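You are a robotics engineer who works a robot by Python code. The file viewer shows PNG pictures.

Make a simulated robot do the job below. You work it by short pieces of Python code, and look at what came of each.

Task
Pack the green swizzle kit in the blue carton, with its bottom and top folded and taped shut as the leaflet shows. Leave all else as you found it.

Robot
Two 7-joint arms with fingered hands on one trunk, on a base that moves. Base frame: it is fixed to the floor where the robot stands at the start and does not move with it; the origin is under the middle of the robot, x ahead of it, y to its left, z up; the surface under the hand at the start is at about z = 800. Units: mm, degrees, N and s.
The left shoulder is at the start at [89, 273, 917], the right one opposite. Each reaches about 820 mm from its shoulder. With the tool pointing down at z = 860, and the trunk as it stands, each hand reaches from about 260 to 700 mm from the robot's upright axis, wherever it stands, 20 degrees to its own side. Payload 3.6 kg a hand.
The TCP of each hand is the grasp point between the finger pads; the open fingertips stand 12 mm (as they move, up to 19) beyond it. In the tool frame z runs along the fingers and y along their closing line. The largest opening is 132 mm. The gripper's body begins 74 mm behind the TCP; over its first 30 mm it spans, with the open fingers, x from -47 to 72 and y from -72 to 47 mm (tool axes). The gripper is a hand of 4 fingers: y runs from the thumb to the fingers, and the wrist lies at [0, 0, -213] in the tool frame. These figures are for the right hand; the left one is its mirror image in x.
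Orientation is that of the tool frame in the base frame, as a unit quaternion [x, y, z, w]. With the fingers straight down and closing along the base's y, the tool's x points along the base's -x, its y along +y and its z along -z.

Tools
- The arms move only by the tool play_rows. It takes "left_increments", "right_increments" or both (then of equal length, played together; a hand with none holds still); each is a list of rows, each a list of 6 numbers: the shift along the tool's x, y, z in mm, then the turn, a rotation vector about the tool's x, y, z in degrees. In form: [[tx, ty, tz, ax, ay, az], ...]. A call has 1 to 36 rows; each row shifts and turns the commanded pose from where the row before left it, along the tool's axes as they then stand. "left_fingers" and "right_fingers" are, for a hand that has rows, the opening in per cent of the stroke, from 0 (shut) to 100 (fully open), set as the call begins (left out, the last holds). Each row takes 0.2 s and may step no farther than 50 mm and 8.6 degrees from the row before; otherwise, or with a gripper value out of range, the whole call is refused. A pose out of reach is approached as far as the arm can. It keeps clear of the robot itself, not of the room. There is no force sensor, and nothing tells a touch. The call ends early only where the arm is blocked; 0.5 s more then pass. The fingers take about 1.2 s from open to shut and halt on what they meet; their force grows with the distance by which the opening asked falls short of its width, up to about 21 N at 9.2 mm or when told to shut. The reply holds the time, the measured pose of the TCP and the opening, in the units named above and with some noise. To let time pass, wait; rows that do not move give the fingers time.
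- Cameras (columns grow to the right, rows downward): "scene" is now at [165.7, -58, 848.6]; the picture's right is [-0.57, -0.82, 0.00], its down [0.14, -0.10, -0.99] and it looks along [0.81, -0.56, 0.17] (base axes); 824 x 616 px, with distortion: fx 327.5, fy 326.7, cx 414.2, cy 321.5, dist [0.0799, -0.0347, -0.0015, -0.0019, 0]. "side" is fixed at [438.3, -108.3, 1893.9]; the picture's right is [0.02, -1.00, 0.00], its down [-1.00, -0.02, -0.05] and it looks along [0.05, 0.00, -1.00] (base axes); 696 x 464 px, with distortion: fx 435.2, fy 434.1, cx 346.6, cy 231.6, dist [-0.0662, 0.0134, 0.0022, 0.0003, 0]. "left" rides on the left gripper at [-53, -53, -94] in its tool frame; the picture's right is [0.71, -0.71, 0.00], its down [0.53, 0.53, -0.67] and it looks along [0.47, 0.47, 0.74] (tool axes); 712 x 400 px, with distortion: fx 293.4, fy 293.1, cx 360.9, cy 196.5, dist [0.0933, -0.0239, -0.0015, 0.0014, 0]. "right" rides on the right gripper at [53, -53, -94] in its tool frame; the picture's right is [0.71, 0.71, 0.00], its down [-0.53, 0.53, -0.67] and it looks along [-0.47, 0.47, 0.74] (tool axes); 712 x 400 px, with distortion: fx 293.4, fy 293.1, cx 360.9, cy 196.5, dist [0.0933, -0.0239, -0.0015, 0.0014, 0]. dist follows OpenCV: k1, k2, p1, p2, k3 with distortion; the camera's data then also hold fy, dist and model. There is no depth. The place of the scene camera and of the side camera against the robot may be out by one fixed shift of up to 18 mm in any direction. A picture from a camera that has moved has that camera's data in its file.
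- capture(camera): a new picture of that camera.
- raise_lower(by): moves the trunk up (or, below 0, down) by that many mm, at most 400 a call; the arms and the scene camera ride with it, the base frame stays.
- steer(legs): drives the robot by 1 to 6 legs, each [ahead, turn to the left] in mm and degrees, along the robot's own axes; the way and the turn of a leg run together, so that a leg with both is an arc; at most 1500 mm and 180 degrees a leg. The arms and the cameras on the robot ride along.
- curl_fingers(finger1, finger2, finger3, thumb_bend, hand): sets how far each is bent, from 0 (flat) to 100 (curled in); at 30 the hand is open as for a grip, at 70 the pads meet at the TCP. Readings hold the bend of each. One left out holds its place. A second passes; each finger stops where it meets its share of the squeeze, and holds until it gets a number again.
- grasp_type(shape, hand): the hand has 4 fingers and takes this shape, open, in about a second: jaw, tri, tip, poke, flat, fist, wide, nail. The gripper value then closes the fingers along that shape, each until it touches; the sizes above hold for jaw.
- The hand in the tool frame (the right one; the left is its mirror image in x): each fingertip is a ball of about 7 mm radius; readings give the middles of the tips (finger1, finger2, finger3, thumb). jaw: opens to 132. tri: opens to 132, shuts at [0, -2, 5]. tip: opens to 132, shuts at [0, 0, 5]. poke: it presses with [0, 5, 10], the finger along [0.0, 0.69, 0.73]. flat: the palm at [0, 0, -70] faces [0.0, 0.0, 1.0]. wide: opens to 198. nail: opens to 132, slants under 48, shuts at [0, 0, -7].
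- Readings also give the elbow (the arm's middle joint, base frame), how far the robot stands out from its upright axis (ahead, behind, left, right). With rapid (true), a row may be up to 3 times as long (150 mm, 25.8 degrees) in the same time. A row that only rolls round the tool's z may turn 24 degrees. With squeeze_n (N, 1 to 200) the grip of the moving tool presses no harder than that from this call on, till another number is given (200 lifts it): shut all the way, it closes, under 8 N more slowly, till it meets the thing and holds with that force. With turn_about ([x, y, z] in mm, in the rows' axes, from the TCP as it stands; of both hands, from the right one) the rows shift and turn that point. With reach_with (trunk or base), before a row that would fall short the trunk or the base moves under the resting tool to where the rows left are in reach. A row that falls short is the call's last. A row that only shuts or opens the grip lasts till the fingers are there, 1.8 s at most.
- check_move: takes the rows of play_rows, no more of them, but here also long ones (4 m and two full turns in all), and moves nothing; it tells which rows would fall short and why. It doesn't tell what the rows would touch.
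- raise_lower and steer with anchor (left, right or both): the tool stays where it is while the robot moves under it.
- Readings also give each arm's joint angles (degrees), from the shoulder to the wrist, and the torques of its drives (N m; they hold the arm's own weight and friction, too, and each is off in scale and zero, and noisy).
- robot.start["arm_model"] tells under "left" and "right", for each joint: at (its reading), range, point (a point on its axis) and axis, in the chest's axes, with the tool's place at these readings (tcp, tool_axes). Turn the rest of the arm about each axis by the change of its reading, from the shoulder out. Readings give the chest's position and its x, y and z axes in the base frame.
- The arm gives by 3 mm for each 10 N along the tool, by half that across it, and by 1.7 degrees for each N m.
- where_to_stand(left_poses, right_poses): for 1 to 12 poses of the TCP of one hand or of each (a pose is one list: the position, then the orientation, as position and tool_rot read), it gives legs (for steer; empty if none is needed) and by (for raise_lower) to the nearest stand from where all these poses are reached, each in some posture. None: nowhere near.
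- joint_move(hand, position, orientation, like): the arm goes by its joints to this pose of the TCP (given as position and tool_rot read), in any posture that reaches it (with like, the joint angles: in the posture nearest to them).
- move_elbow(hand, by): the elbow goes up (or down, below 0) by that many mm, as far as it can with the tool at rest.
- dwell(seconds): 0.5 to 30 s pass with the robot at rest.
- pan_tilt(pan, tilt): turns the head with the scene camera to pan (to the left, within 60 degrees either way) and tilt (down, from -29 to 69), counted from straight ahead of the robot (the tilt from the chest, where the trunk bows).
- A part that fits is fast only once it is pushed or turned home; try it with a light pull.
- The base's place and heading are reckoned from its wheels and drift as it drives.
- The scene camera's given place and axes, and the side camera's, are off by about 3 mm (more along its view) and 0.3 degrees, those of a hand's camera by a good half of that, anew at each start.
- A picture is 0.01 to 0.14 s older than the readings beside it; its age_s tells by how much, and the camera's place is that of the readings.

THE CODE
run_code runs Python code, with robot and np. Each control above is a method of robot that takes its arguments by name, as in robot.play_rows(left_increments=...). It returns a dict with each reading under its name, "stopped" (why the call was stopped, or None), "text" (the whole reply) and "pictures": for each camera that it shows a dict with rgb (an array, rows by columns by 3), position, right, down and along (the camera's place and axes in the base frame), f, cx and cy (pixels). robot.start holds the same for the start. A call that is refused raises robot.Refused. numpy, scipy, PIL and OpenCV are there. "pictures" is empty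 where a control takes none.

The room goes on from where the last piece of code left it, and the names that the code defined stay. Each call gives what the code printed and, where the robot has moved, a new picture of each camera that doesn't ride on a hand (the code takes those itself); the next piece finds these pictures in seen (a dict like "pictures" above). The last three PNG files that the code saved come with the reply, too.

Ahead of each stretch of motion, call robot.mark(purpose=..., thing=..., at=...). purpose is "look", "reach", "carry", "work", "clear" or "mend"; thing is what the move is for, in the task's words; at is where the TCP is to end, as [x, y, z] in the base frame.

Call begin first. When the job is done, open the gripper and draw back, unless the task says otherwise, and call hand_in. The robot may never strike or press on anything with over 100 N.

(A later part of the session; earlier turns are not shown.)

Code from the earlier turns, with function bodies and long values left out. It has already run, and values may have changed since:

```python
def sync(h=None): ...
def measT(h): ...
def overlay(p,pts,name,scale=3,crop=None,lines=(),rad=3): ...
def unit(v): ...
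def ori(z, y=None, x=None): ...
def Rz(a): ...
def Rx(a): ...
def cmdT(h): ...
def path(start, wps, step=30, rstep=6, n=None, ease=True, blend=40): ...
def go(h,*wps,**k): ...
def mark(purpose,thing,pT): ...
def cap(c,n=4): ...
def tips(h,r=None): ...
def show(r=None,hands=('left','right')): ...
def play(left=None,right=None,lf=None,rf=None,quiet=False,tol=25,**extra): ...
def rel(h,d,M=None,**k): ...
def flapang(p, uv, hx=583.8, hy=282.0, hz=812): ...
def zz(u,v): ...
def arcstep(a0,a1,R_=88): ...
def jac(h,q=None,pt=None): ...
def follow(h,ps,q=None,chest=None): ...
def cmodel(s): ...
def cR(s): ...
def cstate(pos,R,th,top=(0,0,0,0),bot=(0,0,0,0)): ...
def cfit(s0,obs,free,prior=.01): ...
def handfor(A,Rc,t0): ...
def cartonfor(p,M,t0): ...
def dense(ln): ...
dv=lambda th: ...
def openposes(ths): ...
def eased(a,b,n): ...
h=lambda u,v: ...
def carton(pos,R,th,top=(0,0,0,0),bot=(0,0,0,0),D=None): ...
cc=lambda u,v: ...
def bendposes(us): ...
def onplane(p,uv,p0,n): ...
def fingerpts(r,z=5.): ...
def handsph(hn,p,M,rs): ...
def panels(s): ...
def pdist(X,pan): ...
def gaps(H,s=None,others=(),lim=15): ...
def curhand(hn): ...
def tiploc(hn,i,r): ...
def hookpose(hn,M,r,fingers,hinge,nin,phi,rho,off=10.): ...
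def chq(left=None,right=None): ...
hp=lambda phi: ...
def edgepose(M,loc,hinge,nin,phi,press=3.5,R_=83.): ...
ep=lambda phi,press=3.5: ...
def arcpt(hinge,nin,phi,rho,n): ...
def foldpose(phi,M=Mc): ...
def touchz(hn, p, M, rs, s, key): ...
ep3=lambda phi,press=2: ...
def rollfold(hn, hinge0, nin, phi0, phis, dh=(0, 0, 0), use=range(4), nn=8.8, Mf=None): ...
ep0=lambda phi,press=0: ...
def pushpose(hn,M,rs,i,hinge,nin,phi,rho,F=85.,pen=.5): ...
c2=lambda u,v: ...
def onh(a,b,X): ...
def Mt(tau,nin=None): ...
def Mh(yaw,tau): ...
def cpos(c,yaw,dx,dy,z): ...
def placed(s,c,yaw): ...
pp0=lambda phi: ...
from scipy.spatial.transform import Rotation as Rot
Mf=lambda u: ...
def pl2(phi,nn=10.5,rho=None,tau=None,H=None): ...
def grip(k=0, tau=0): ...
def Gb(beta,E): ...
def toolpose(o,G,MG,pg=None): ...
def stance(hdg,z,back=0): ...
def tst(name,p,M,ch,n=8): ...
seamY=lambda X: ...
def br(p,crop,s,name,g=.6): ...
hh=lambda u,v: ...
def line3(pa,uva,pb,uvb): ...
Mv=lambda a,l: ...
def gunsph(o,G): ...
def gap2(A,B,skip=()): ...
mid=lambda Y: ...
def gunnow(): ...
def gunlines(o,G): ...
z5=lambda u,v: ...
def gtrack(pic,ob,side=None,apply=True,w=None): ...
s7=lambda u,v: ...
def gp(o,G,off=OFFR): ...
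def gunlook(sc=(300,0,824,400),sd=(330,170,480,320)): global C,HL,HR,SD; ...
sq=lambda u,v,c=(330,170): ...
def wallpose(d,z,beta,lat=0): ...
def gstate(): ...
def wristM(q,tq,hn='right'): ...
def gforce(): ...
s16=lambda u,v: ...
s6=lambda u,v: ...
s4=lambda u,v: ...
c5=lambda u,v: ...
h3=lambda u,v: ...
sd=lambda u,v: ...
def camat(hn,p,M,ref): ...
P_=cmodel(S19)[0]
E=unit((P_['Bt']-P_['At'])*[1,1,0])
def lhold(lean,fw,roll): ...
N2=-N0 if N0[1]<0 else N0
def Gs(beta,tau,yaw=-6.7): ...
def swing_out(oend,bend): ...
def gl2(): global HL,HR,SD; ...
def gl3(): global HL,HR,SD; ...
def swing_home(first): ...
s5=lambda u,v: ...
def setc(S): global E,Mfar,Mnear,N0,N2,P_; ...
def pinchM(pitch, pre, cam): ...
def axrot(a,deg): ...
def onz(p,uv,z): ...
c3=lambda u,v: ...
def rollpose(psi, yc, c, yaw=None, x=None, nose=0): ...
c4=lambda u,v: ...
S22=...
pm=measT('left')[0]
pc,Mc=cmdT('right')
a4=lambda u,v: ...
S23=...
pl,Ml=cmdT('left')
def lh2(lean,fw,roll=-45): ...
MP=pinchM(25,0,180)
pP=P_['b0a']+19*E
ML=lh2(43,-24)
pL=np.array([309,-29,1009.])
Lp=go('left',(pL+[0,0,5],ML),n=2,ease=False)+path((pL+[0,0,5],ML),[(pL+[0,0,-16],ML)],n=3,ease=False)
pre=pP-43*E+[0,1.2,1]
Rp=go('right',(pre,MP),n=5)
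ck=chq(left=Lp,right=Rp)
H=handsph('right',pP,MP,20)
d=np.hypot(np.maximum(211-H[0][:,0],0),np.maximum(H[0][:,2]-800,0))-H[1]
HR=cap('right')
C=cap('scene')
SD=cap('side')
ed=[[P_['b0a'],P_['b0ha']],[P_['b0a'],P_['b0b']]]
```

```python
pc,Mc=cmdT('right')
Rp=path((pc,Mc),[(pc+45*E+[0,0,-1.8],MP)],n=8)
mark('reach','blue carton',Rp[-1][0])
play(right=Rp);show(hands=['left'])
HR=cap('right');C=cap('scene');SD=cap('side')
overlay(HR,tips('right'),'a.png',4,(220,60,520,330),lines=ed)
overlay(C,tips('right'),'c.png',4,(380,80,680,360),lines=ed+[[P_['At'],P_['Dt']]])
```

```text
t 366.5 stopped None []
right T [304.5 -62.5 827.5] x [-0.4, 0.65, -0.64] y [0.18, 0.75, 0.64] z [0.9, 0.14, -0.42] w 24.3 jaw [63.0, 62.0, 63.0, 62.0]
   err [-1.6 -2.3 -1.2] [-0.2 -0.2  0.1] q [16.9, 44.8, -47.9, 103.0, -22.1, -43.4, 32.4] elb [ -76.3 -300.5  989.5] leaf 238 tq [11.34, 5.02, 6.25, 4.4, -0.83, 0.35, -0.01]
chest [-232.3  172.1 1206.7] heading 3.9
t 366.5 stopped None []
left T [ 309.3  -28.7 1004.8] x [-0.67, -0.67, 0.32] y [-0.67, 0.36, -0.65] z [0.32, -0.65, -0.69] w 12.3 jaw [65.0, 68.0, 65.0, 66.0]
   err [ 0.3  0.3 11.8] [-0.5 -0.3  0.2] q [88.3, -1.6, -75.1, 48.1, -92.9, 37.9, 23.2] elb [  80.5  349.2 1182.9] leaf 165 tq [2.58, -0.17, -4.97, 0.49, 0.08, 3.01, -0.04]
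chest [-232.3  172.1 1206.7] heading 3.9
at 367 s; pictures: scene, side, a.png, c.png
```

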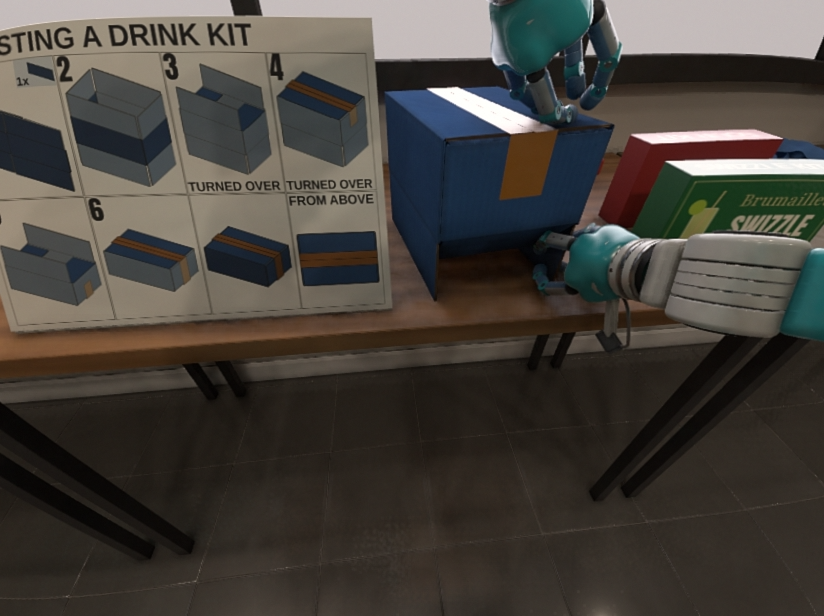

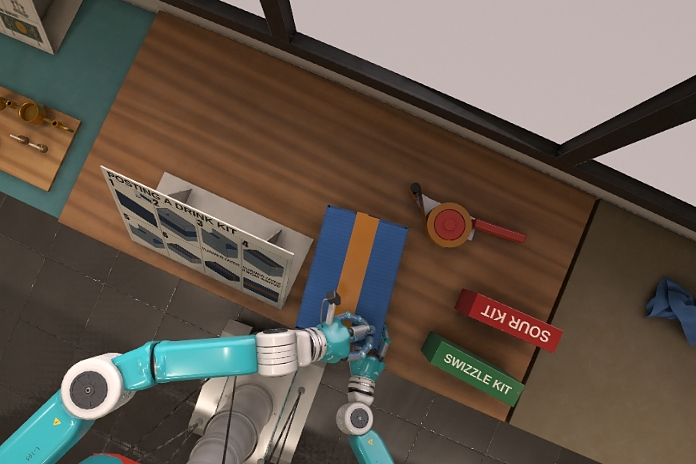

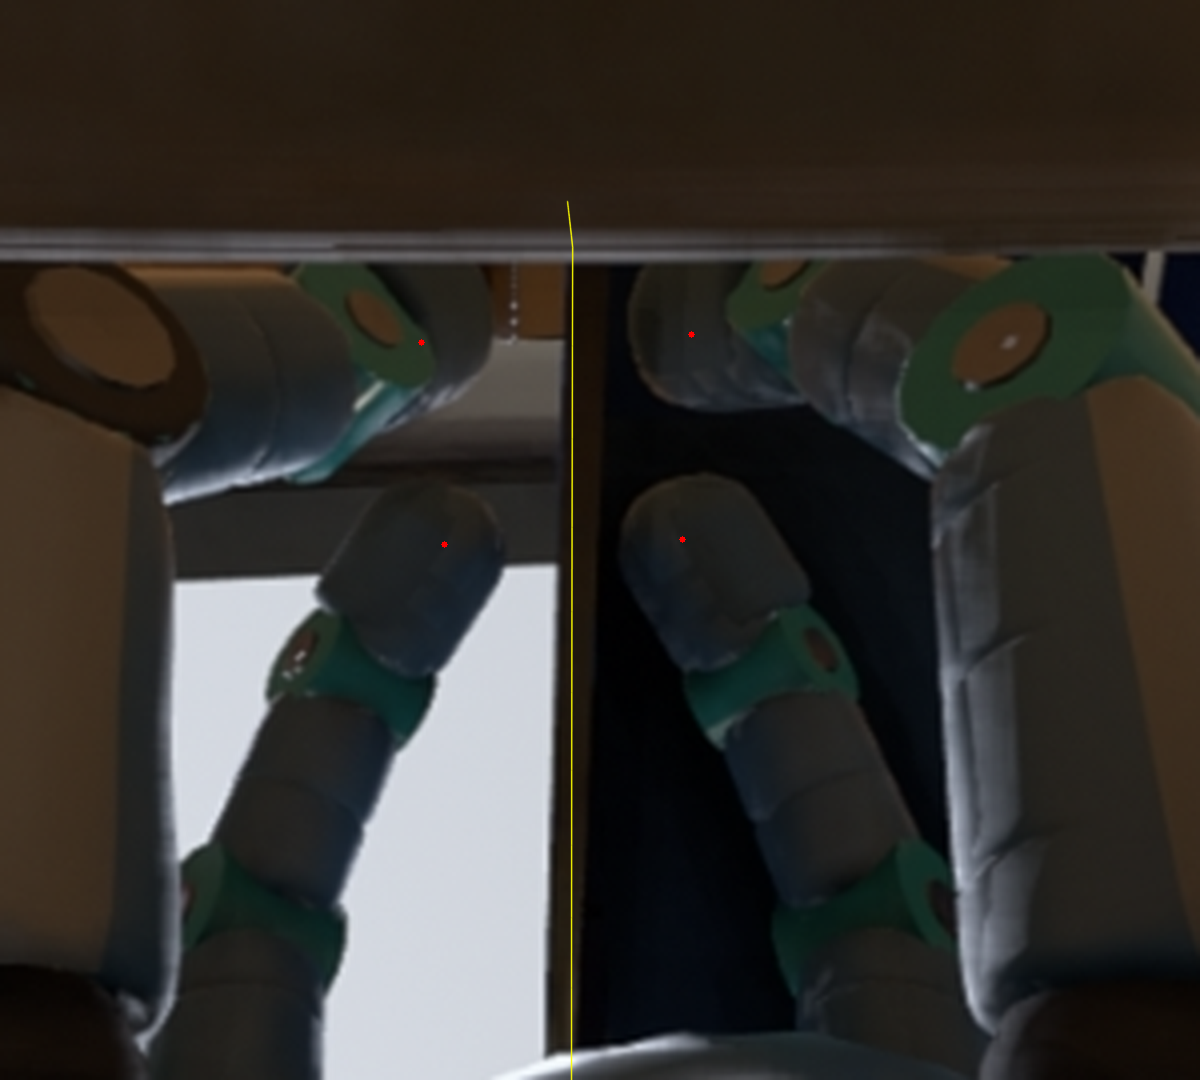

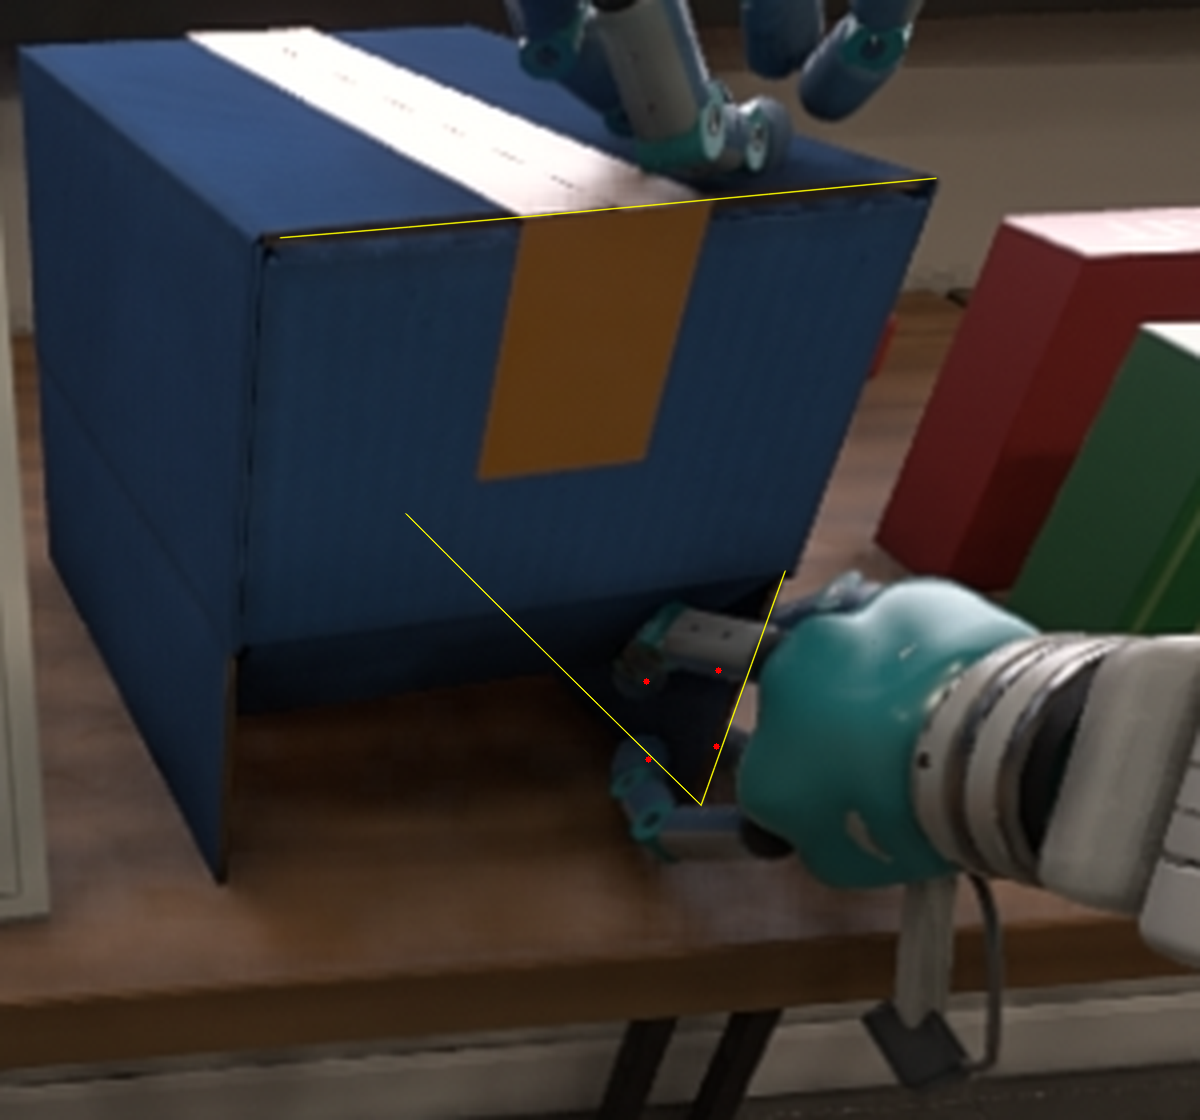

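```python
pP,MP=cmdT('right');pP=pP.copy()
mark('work','blue carton',pP)
play(right=[(pP,MP)],rf=0)
pl,Ml=cmdT('left');pm=measT('left')[0]
Lp=path((pl,Ml),[(pm+[0,0,32],Ml)],n=3,ease=False)+path((pm+[0,0,32],Ml),[(np.array([220,60,1085.]),lh2(38,-15)),(np.array([150,190,1120.]),lh2(28,-10))],step=45)
A=path((pP,MP),[rollpose(8,12,0,-1,294),rollpose(24,2,0,-4,286),rollpose(38,0,10,-4,284)],step=16,rstep=4.5,blend=15)
A=[(pP,MP)]*6+A
ck=chq(left=Lp,right=A);print(len(Lp),len(A),ck,[round(f[3]) for f in follow('left',Lp)])
assert ck.startswith('every')
mark('work','blue carton',A[-1][0])
play(left=Lp,right=A)
def rigid(S,p0,M0,p,M):
    s=dict(S);R=M@M0.T;x=p+R@(np.array([S['x'],S['y'],S['z']])-p0);s['x'],s['y'],s['z']=x;s['R0']=R@S['R0'];return s
def clines(s):
    P=cmodel(s)[0];L=[[P[k+'t'] for k in 'ABCDA'],[P[k+'b'] for k in 'ABCDA']]+[[P[k+'t'],P[k+'b']] for k in 'ABCD']
    return L+[[P[f'b{i}ha'],P[f'b{i}a'],P[f'b{i}b'],P[f'b{i}hb']] for i in range(4)]
PIN0=(np.array([304.5,-62.5,827.5]),MP.copy());S23['b3']=45
def rolllook():
    global C,SD,Sr
    C=cap('scene');SD=cap('side');Sr=rigid(S23,*PIN0,*measT('right'))
    overlay(C,[],'c.png',3.5,(350,0,730,340),lines=clines(Sr));overlay(SD,[],'a.png',6,(270,180,470,380),lines=clines(Sr))
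rolllook()
```

```text
t 367.8 stopped None []
right T [307.2 -62.6 826.4] x [-0.4, 0.65, -0.64] y [0.18, 0.75, 0.64] z [0.9, 0.14, -0.42] w 5.5 jaw [70.0, 70.0, 69.0, 68.0]
   err [ 1.1 -2.5 -2.3] [-0.1 -0.1  0.2] q [17.2, 44.7, -48.0, 102.9, -21.8, -43.6, 32.2] elb [ -72.1 -299.2  986.2] leaf 237 tq [9.42, 6.5, 6.27, 3.55, -0.95, -0.12, 0.06]
chest [-231.8  172.5 1206.7] heading 3.9
11 18 every row is in reach [166, 171, 176, 177, 182, 195, 213, 232, 254, 274, 283]
t 371.9 stopped None []
left T [ 149.1  189.6 1118.3] x [-0.7, -0.68, 0.23] y [-0.7, 0.57, -0.43] z [0.16, -0.46, -0.87] w 12.1 jaw [66.0, 66.0, 65.0, 66.0]
   err [-0.9 -0.4 -1.7] [-0.1 -0.4  0.3] q [96.3, 45.1, -71.3, 115.4, -85.0, 61.5, 46.5] elb [  69.5  574.4 1301.2] leaf 284 tq [11.98, 3.85, 5.31, -1.39, -0.14, -0.32, 0.02]
right T [ 285.3 -108.7  937.2] x [-0.29, 0.18, -0.94] y [0.37, 0.93, 0.07] z [0.88, -0.33, -0.33] w 4.9 jaw [70.0, 70.0, 70.0, 68.0]
   err [ 1.3 -1.1 -0.3] [-0.2  0.1 -0.3] q [26.9, 47.4, -52.9, 120.1, -22.0, -89.6, 1.4] elb [ -30.7 -298.2 1015.4] leaf 268 tq [9.13, 5.34, 4.66, 3.43, -0.81, 0.09, 0.02]
chest [-230.7  172.2 1206.6] heading 3.9
at 372 s; pictures: scene, side, c.png, a.png
```

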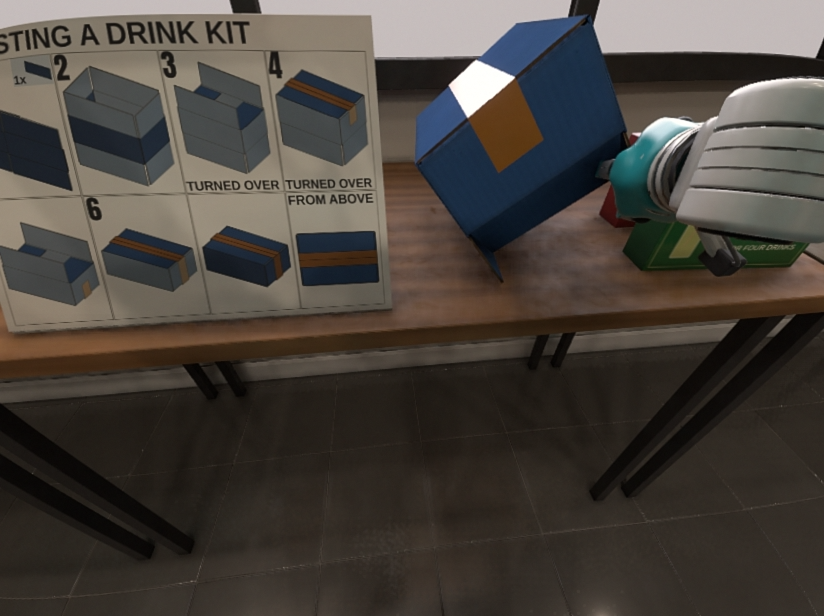

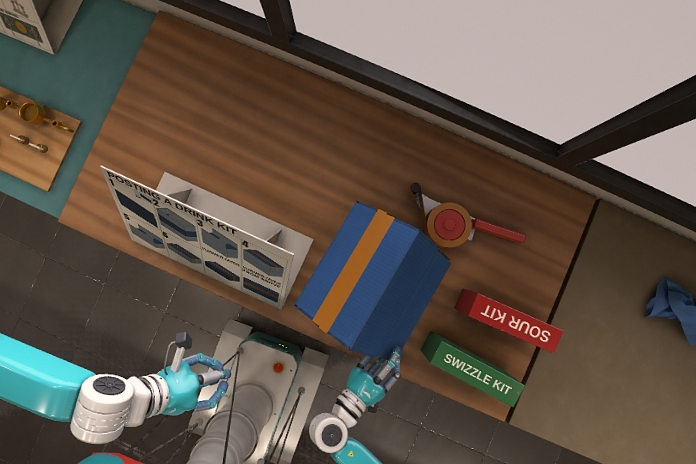

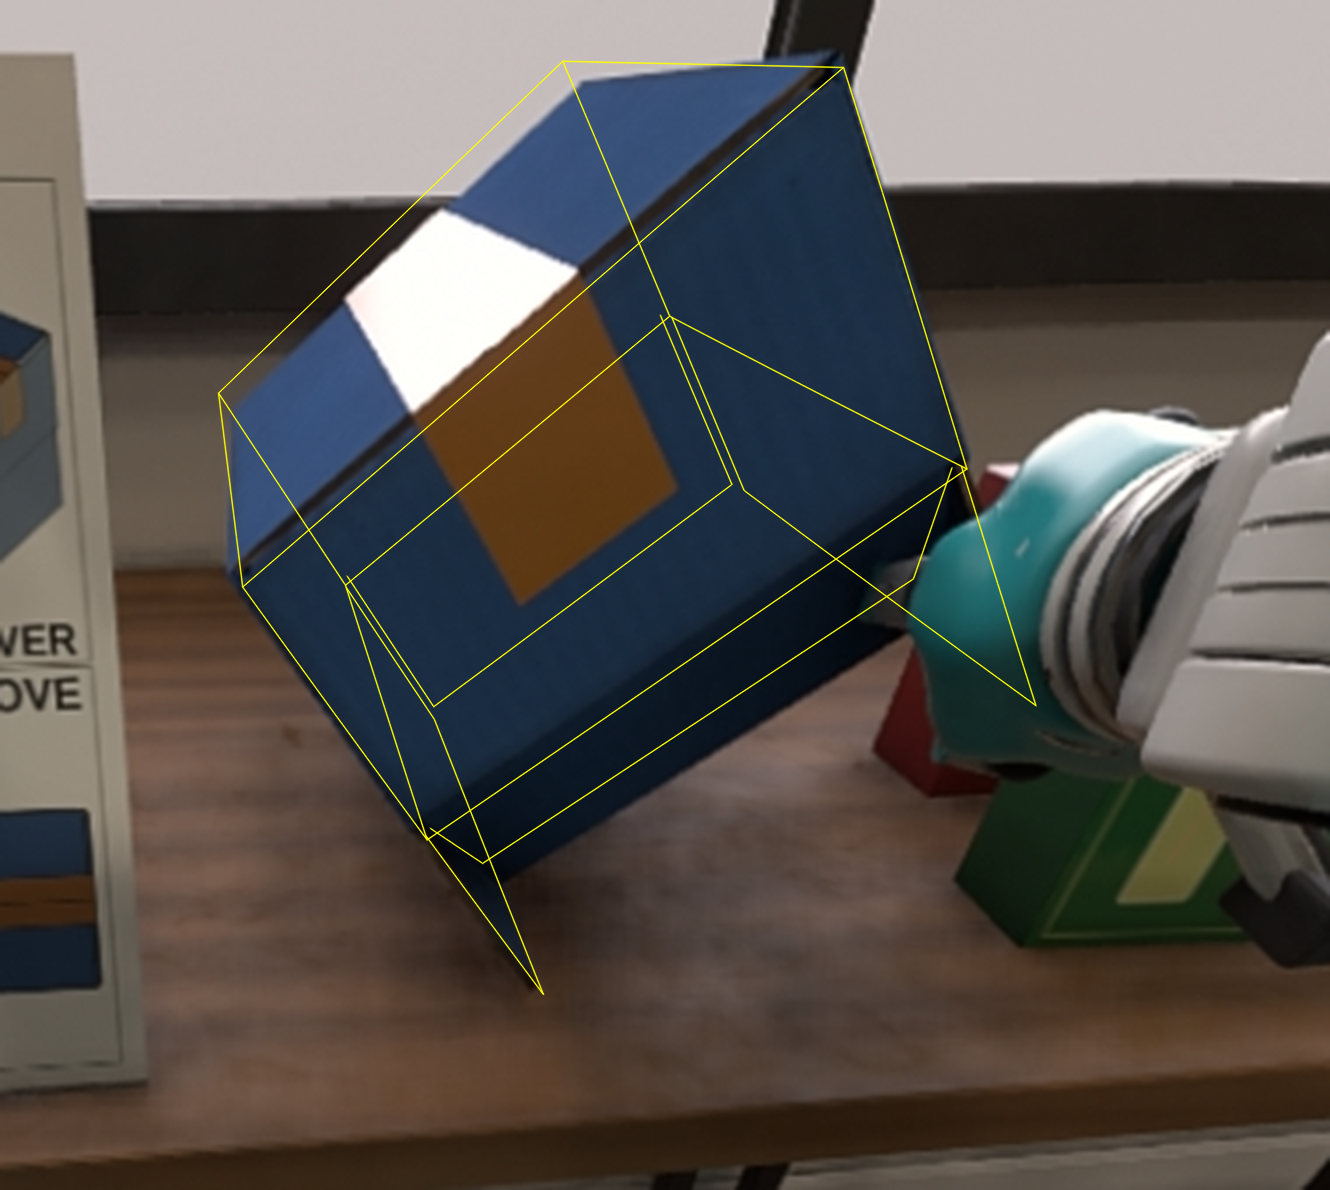

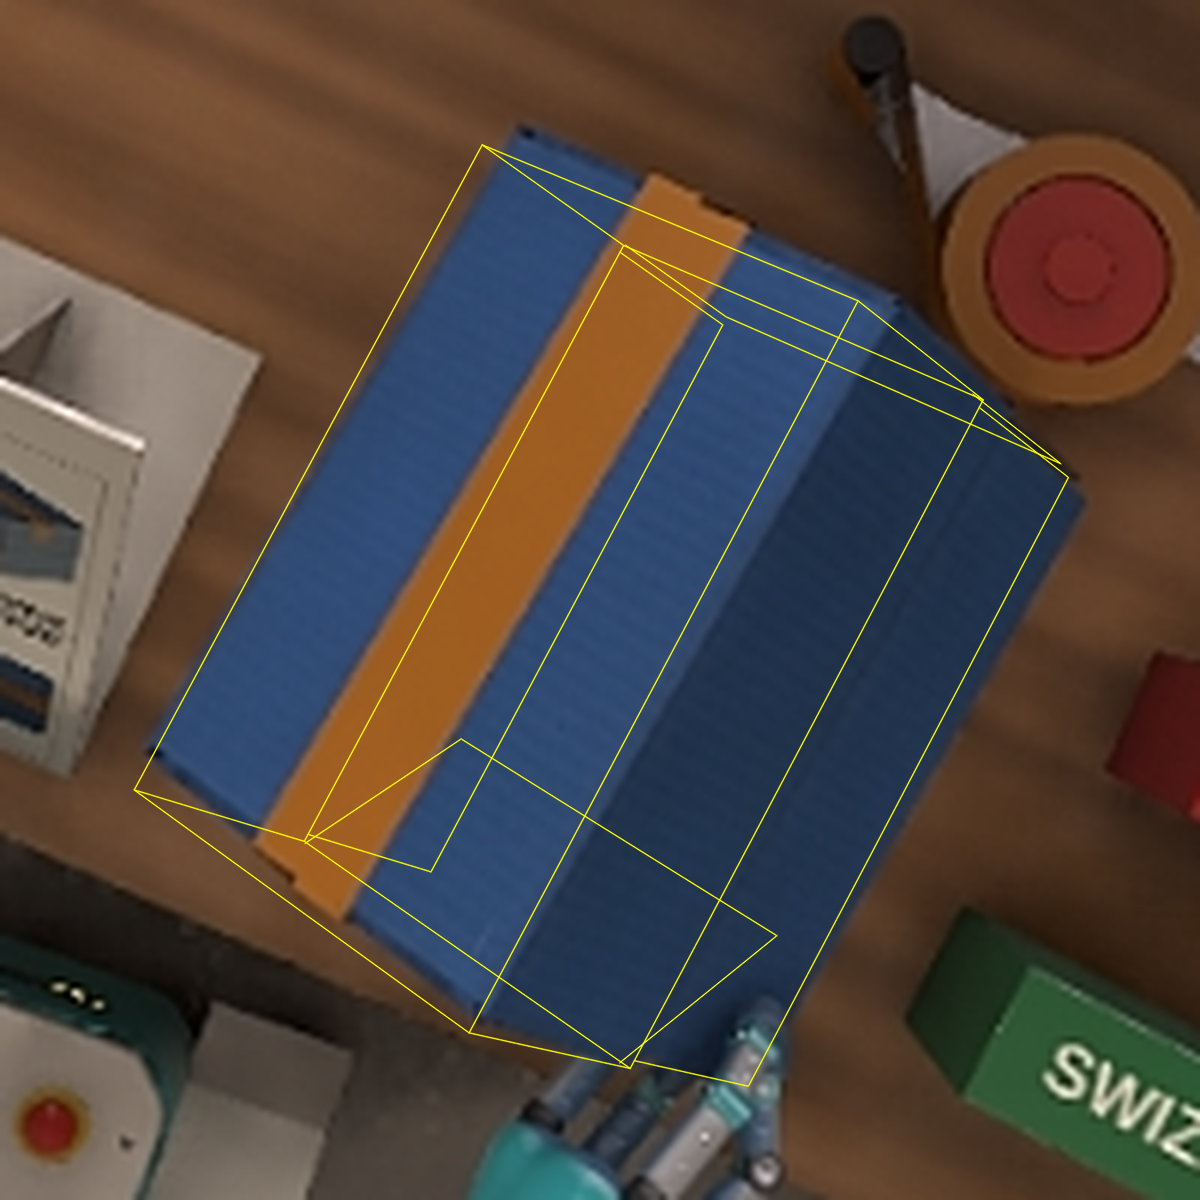

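```python
A=go('right',rollpose(60,0,16,-3,278),rollpose(80,0,22,-2,274),rollpose(98,4,22,-2,274),step=18,rstep=5,blend=15)
ck=chq(right=A);print(len(A),ck)
assert ck.startswith('every')
mark('work','blue carton',A[-1][0])
play(right=A);rolllook()
```

```text
14 every row is in reach
t 376.0 stopped None []
right T [ 272.9  -50.4 1013.6] x [-0.32, -0.72, -0.61] y [0.32, 0.52, -0.79] z [0.89, -0.45, 0.06] w 5.4 jaw [70.0, 70.0, 70.0, 68.0]
   err [-1.1 -0.9  0.8] [-0.2 -0.1 -0. ] q [31.7, 33.5, -59.4, 115.2, -51.7, -103.0, -60.6] elb [  -1.6 -228.2  991. ] leaf 226 tq [9.35, 3.35, 4.57, 4.26, -1.09, 0.12, 0.04]
chest [-230.3  172.  1207.3] heading 3.9
at 376 s; pictures: scene, side, c.png, a.png
```

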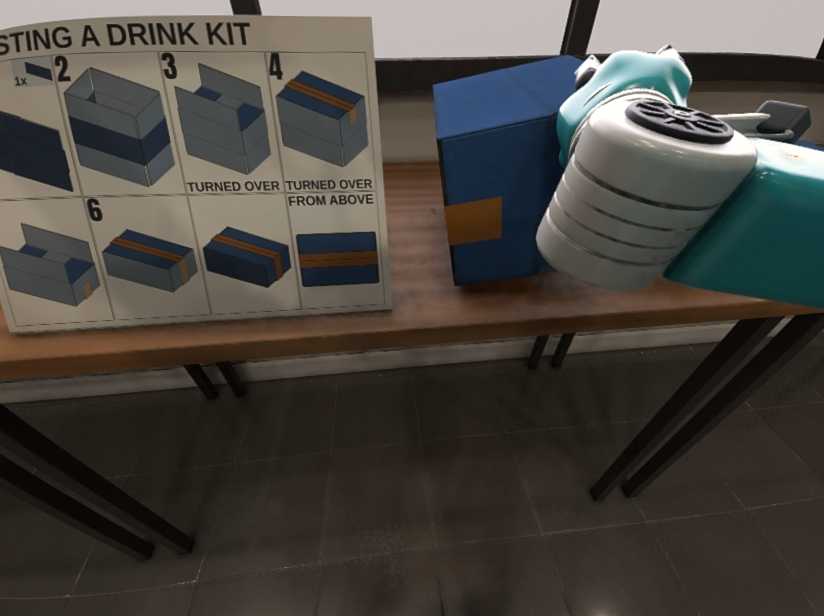

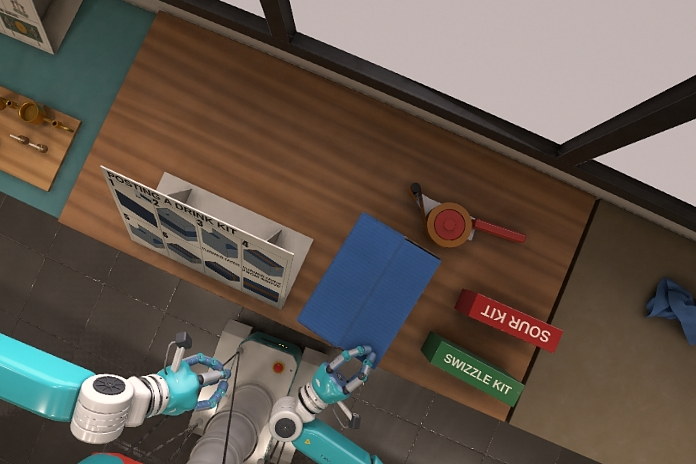

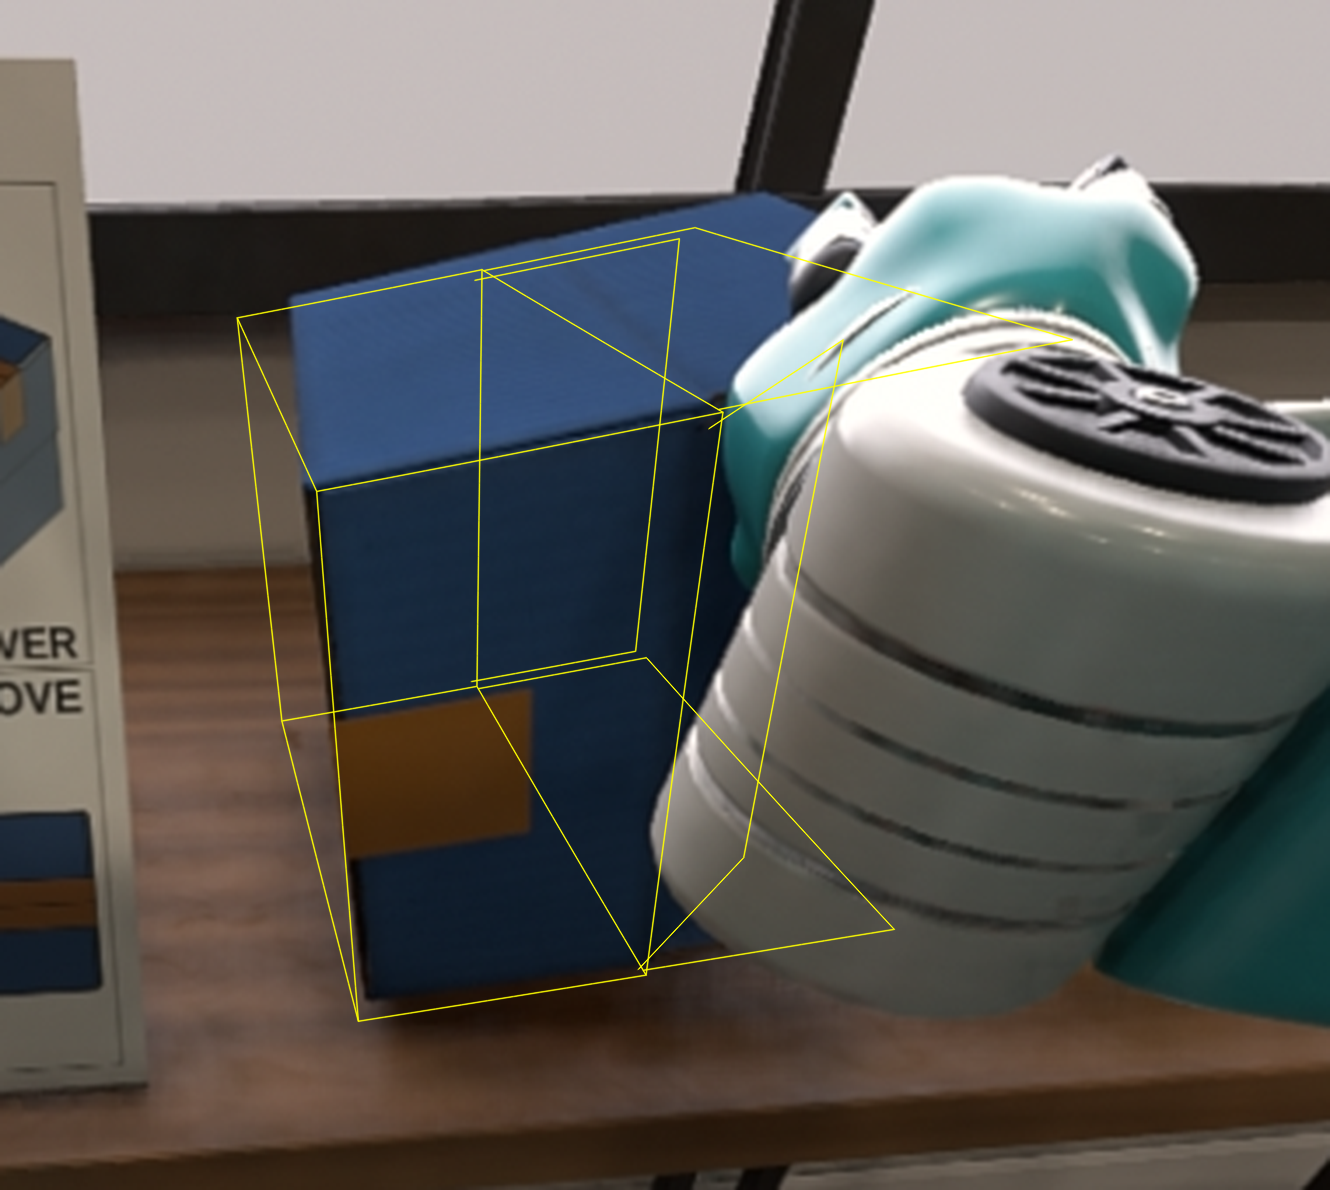

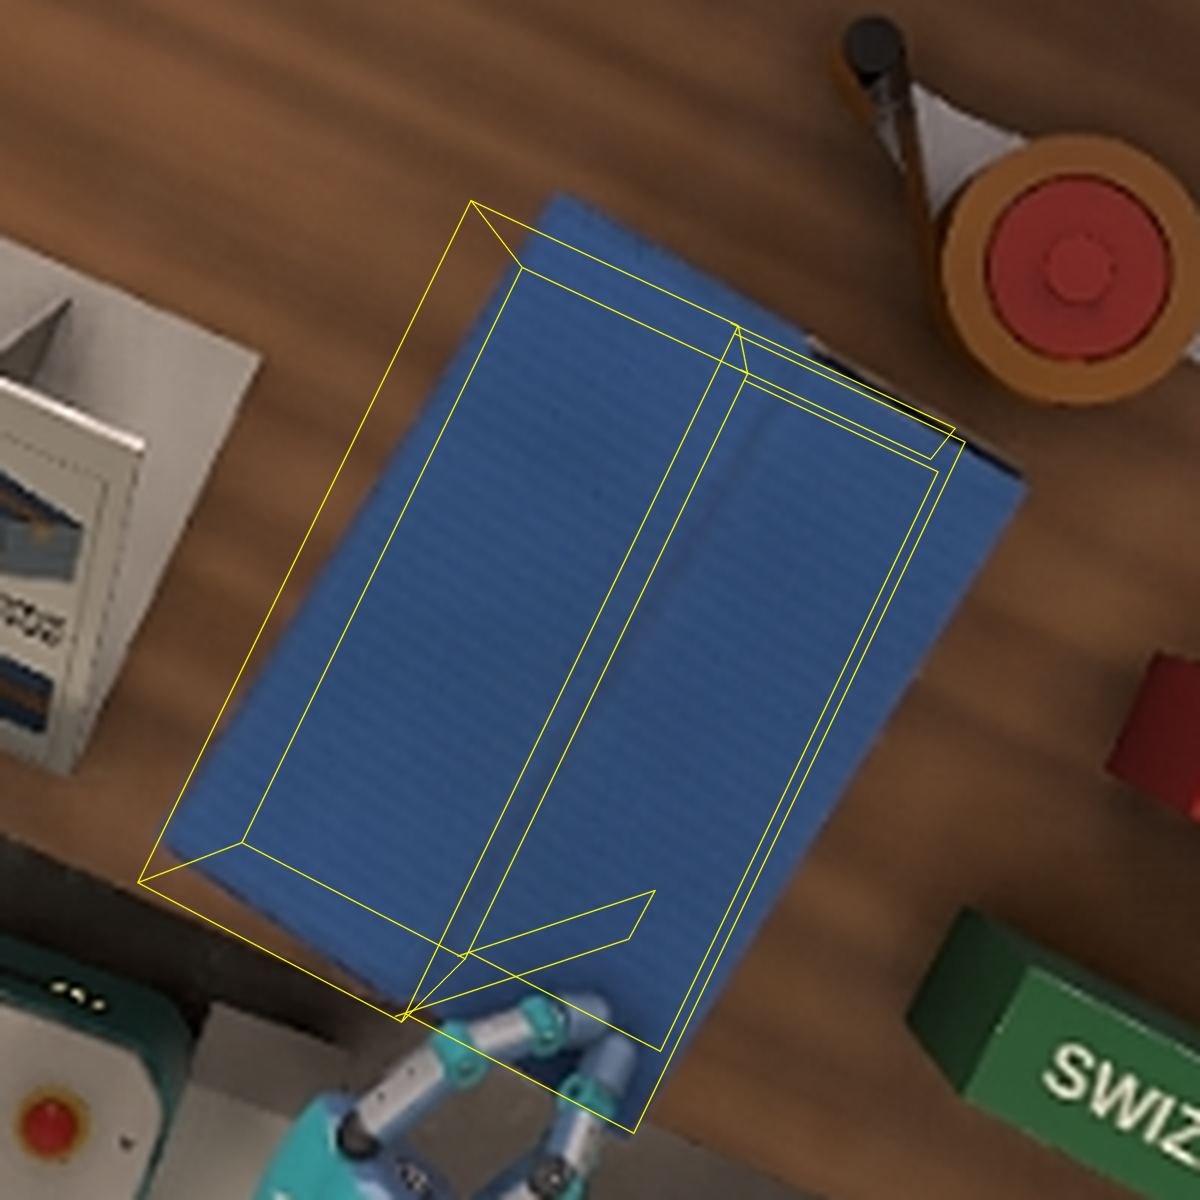

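```python
s6=lambda u,v:np.array([270+u/6,180+v/6]);c35=lambda u,v:np.array([350+u/3.5,v/3.5])
S24=cfit(Sr,[(SD,'Bt',s6(559,192)),(SD,'At',s6(165,845)),(SD,'b0b',s6(1027,488)),(C,'Bt',c35(292,299)),(C,'At',c35(308,487)),(C,'Dt',c35(366,996)),(C,'b0b',c35(765,195))],['x','y','z','rx','ry','rz'])
pm,Mm=measT('right');Rc=S24['R0'];xc=np.array([S24['x'],S24['y'],S24['z']])
Mrel=Rc.T@Mm;prel=Rc.T@(pm-xc);print(prel.round(1))
def cpose(psi,yc,c,yaw,xn):
    R=Rz(yaw)@Rx(-psi);s=dict(S24);s['R0']=R;s['x']=s['y']=s['z']=0;P=cmodel(s)[0]
    K=np.array([P[k] for k in('At','Dt','b0a','b2b')]);x=np.array([xn-(P['At'][0]+P['Dt'][0])/2,yc-(K[:,1].min()+K[:,1].max())/2,801.5+c-K[:,2].min()])
    return x+R@prel,R@Mrel
print(Rot.from_matrix(Rc).as_euler('xyz',degrees=True))
A=go('right',cpose(120,8,20,-4,258),cpose(140,10,14,-5,256),cpose(160,2,8,-5,255),cpose(180,-10,4,-5,255),step=18,rstep=5,blend=15)
ck=chq(right=A);print(len(A),ck)
fo=follow('right',A)
for (p,M),f in zip(A,fo):
    P=cmodel(rigid(S24,pm,Mm,p,M))[0];K=np.array(list(P.values()))
    print(p.round(0),f[0].round(0),'Y',K[:,1].min().round(0),K[:,1].max().round(0),'X',K[:,0].max().round(0),'zmin',K[:,2].min().round(0),P['b2b'].round(0),P['b2a'].round(0))
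```

```text
{'x': 271.7, 'y': 110.1, 'z': 986.4, 'rx': -1.9, 'ry': -1.3, 'rz': -5.7}
res [('Bt', [-0.7, 0.3]), ('At', [-1.3, -1.0]), ('b0b', [-0.0, -0.6]), ('Bt', [0.9, -0.0]), ('At', [0.4, -0.0]), ('Dt', [-0.1, 0.1]), ('b0b', [-0.0, -0.0])]
axes [[0.991, -0.134, 0.028], [0.004, -0.176, -0.984], [0.137, 0.975, -0.174]]
[  23.4    1.5 -161.1]
[-100.    -1.6   -7.7]
18 every row is in reach
[ 274.  -46. 1016.] [  32.   33.  -60.  115.  -52. -103.  -62.] Y -135.0 114.0 X 530.0 zmin 818.0 [ 249. -103.  856.] [ 501. -135.  862.]
[ 274.  -38. 1023.] [  34.   33.  -61.  115.  -52. -104.  -66.] Y -135.0 119.0 X 528.0 zmin 817.0 [ 248. -106.  868.] [ 501. -135.  873.]
[ 275.  -29. 1032.] [  36.   33.  -63.  115.  -52. -104.  -71.] Y -135.0 124.0 X 526.0 zmin 817.0 [ 247. -110.  883.] [ 500. -135.  887.]
[ 275.  -19. 1040.] [  37.   33.  -64.  116.  -52. -104.  -76.] Y -134.0 128.0 X 524.0 zmin 818.0 [ 247. -113.  899.] [ 500. -134.  901.]
[ 275.  -10. 1046.] [  39.   33.  -66.  116.  -52. -105.  -80.] Y -134.0 131.0 X 522.0 zmin 819.0 [ 246. -115.  914.] [ 500. -134.  914.]
[ 275.   -0. 1048.] [  40.   32.  -68.  115.  -53. -105.  -84.] Y -135.0 133.0 X 522.0 zmin 817.0 [ 245. -116.  925.] [ 499. -135.  925.]
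[ 276.    9. 1047.] [  42.   31.  -69.  113.  -54. -106.  -88.] Y -137.0 135.0 X 522.0 zmin 815.0 [ 244. -117.  935.] [ 498. -137.  935.]
[ 276.   18. 1047.] [  43.   31.  -71.  111.  -54. -106.  -92.] Y -137.0 135.0 X 522.0 zmin 814.0 [ 243. -116.  946.] [ 497. -137.  946.]
[ 277.   27. 1046.] [  44.   30.  -73.  110.  -55. -106.  -95.] Y -137.0 134.0 X 522.0 zmin 814.0 [ 243. -115.  957.] [ 496. -137.  956.]
[ 277.   35. 1040.] [  45.   29.  -75.  108.  -55. -106.  -98.] Y -137.0 131.0 X 522.0 zmin 812.0 [ 243. -115.  964.] [ 496. -137.  964.]
[ 279.   41. 1033.] [  46.   29.  -77.  106.  -56. -105. -101.] Y -137.0 126.0 X 522.0 zmin 809.0 [ 243. -115.  970.] [ 497. -137.  970.]
[ 280.   48. 1026.] [  46.   28.  -79.  104.  -56. -105. -103.] Y -135.0 120.0 X 522.0 zmin 808.0 [ 244. -113.  977.] [ 498. -135.  977.]
[ 281.   54. 1019.] [  47.   28.  -81.  102.  -57. -104. -106.] Y -133.0 114.0 X 522.0 zmin 808.0 [ 245. -110.  983.] [ 498. -133.  983.]
[ 282.   58. 1008.] [  47.   28.  -83.  100.  -57. -104. -108.] Y -130.0 106.0 X 522.0 zmin 807.0 [ 246. -108.  986.] [ 499. -130.  986.]
[283.  62. 995.] [  47.   27.  -85.   98.  -57. -103. -110.] Y -127.0 96.0 X 522.0 zmin 805.0 [ 247. -105.  988.] [ 501. -127.  988.]
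[285.  66. 982.] [  47.   27.  -87.   95.  -57. -102. -112.] Y -124.0 87.0 X 522.0 zmin 804.0 [ 248. -101.  990.] [ 502. -124.  990.]
[286.  70. 972.] [  48.   26.  -88.   93.  -58. -101. -114.] Y -119.0 79.0 X 522.0 zmin 805.0 [250. -97. 992.] [ 503. -119.  992.]
[286.  71. 967.] [  48.   26.  -89.   92.  -58. -101. -115.] Y -117.0 75.0 X 522.0 zmin 806.0 [250. -95. 992.] [ 504. -117.  992.]
at 376 s; pictures: scene, side
```

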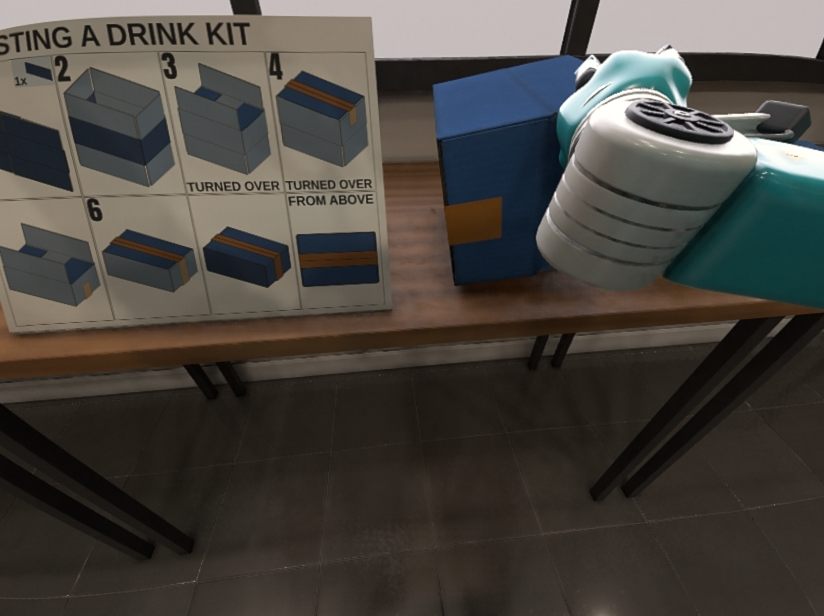

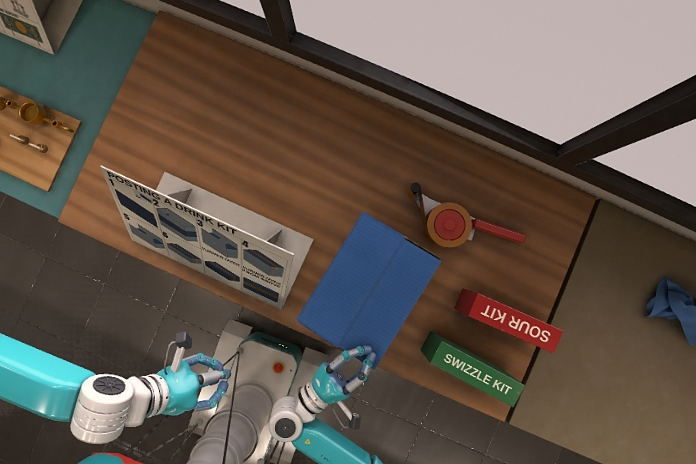

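```python
mark('work','blue carton',A[-1][0])
play(right=A)
S23b=S23;PIN0=(pm,Mm);S23=S24;rolllook()
```

```text
t 380.1 stopped None []
right T [285.7  69.7 966.8] x [-0.3, -0.7, 0.64] y [0.16, -0.7, -0.69] z [0.94, -0.11, 0.33] w 5.5 jaw [70.0, 70.0, 70.0, 68.0]
   err [-0.4 -1.4  0.2] [-0.  -0.  -0.1] q [38.4, 24.9, -77.3, 92.7, -67.1, -91.6, -119.9] elb [  23.1 -176.1  983. ] leaf 129 tq [9.78, 2.04, 3.88, 3.81, -0.6, -0.08, -0.05]
chest [-230.3  172.1 1206.8] heading 3.9
at 380 s; pictures: scene, side, c.png, a.png
```

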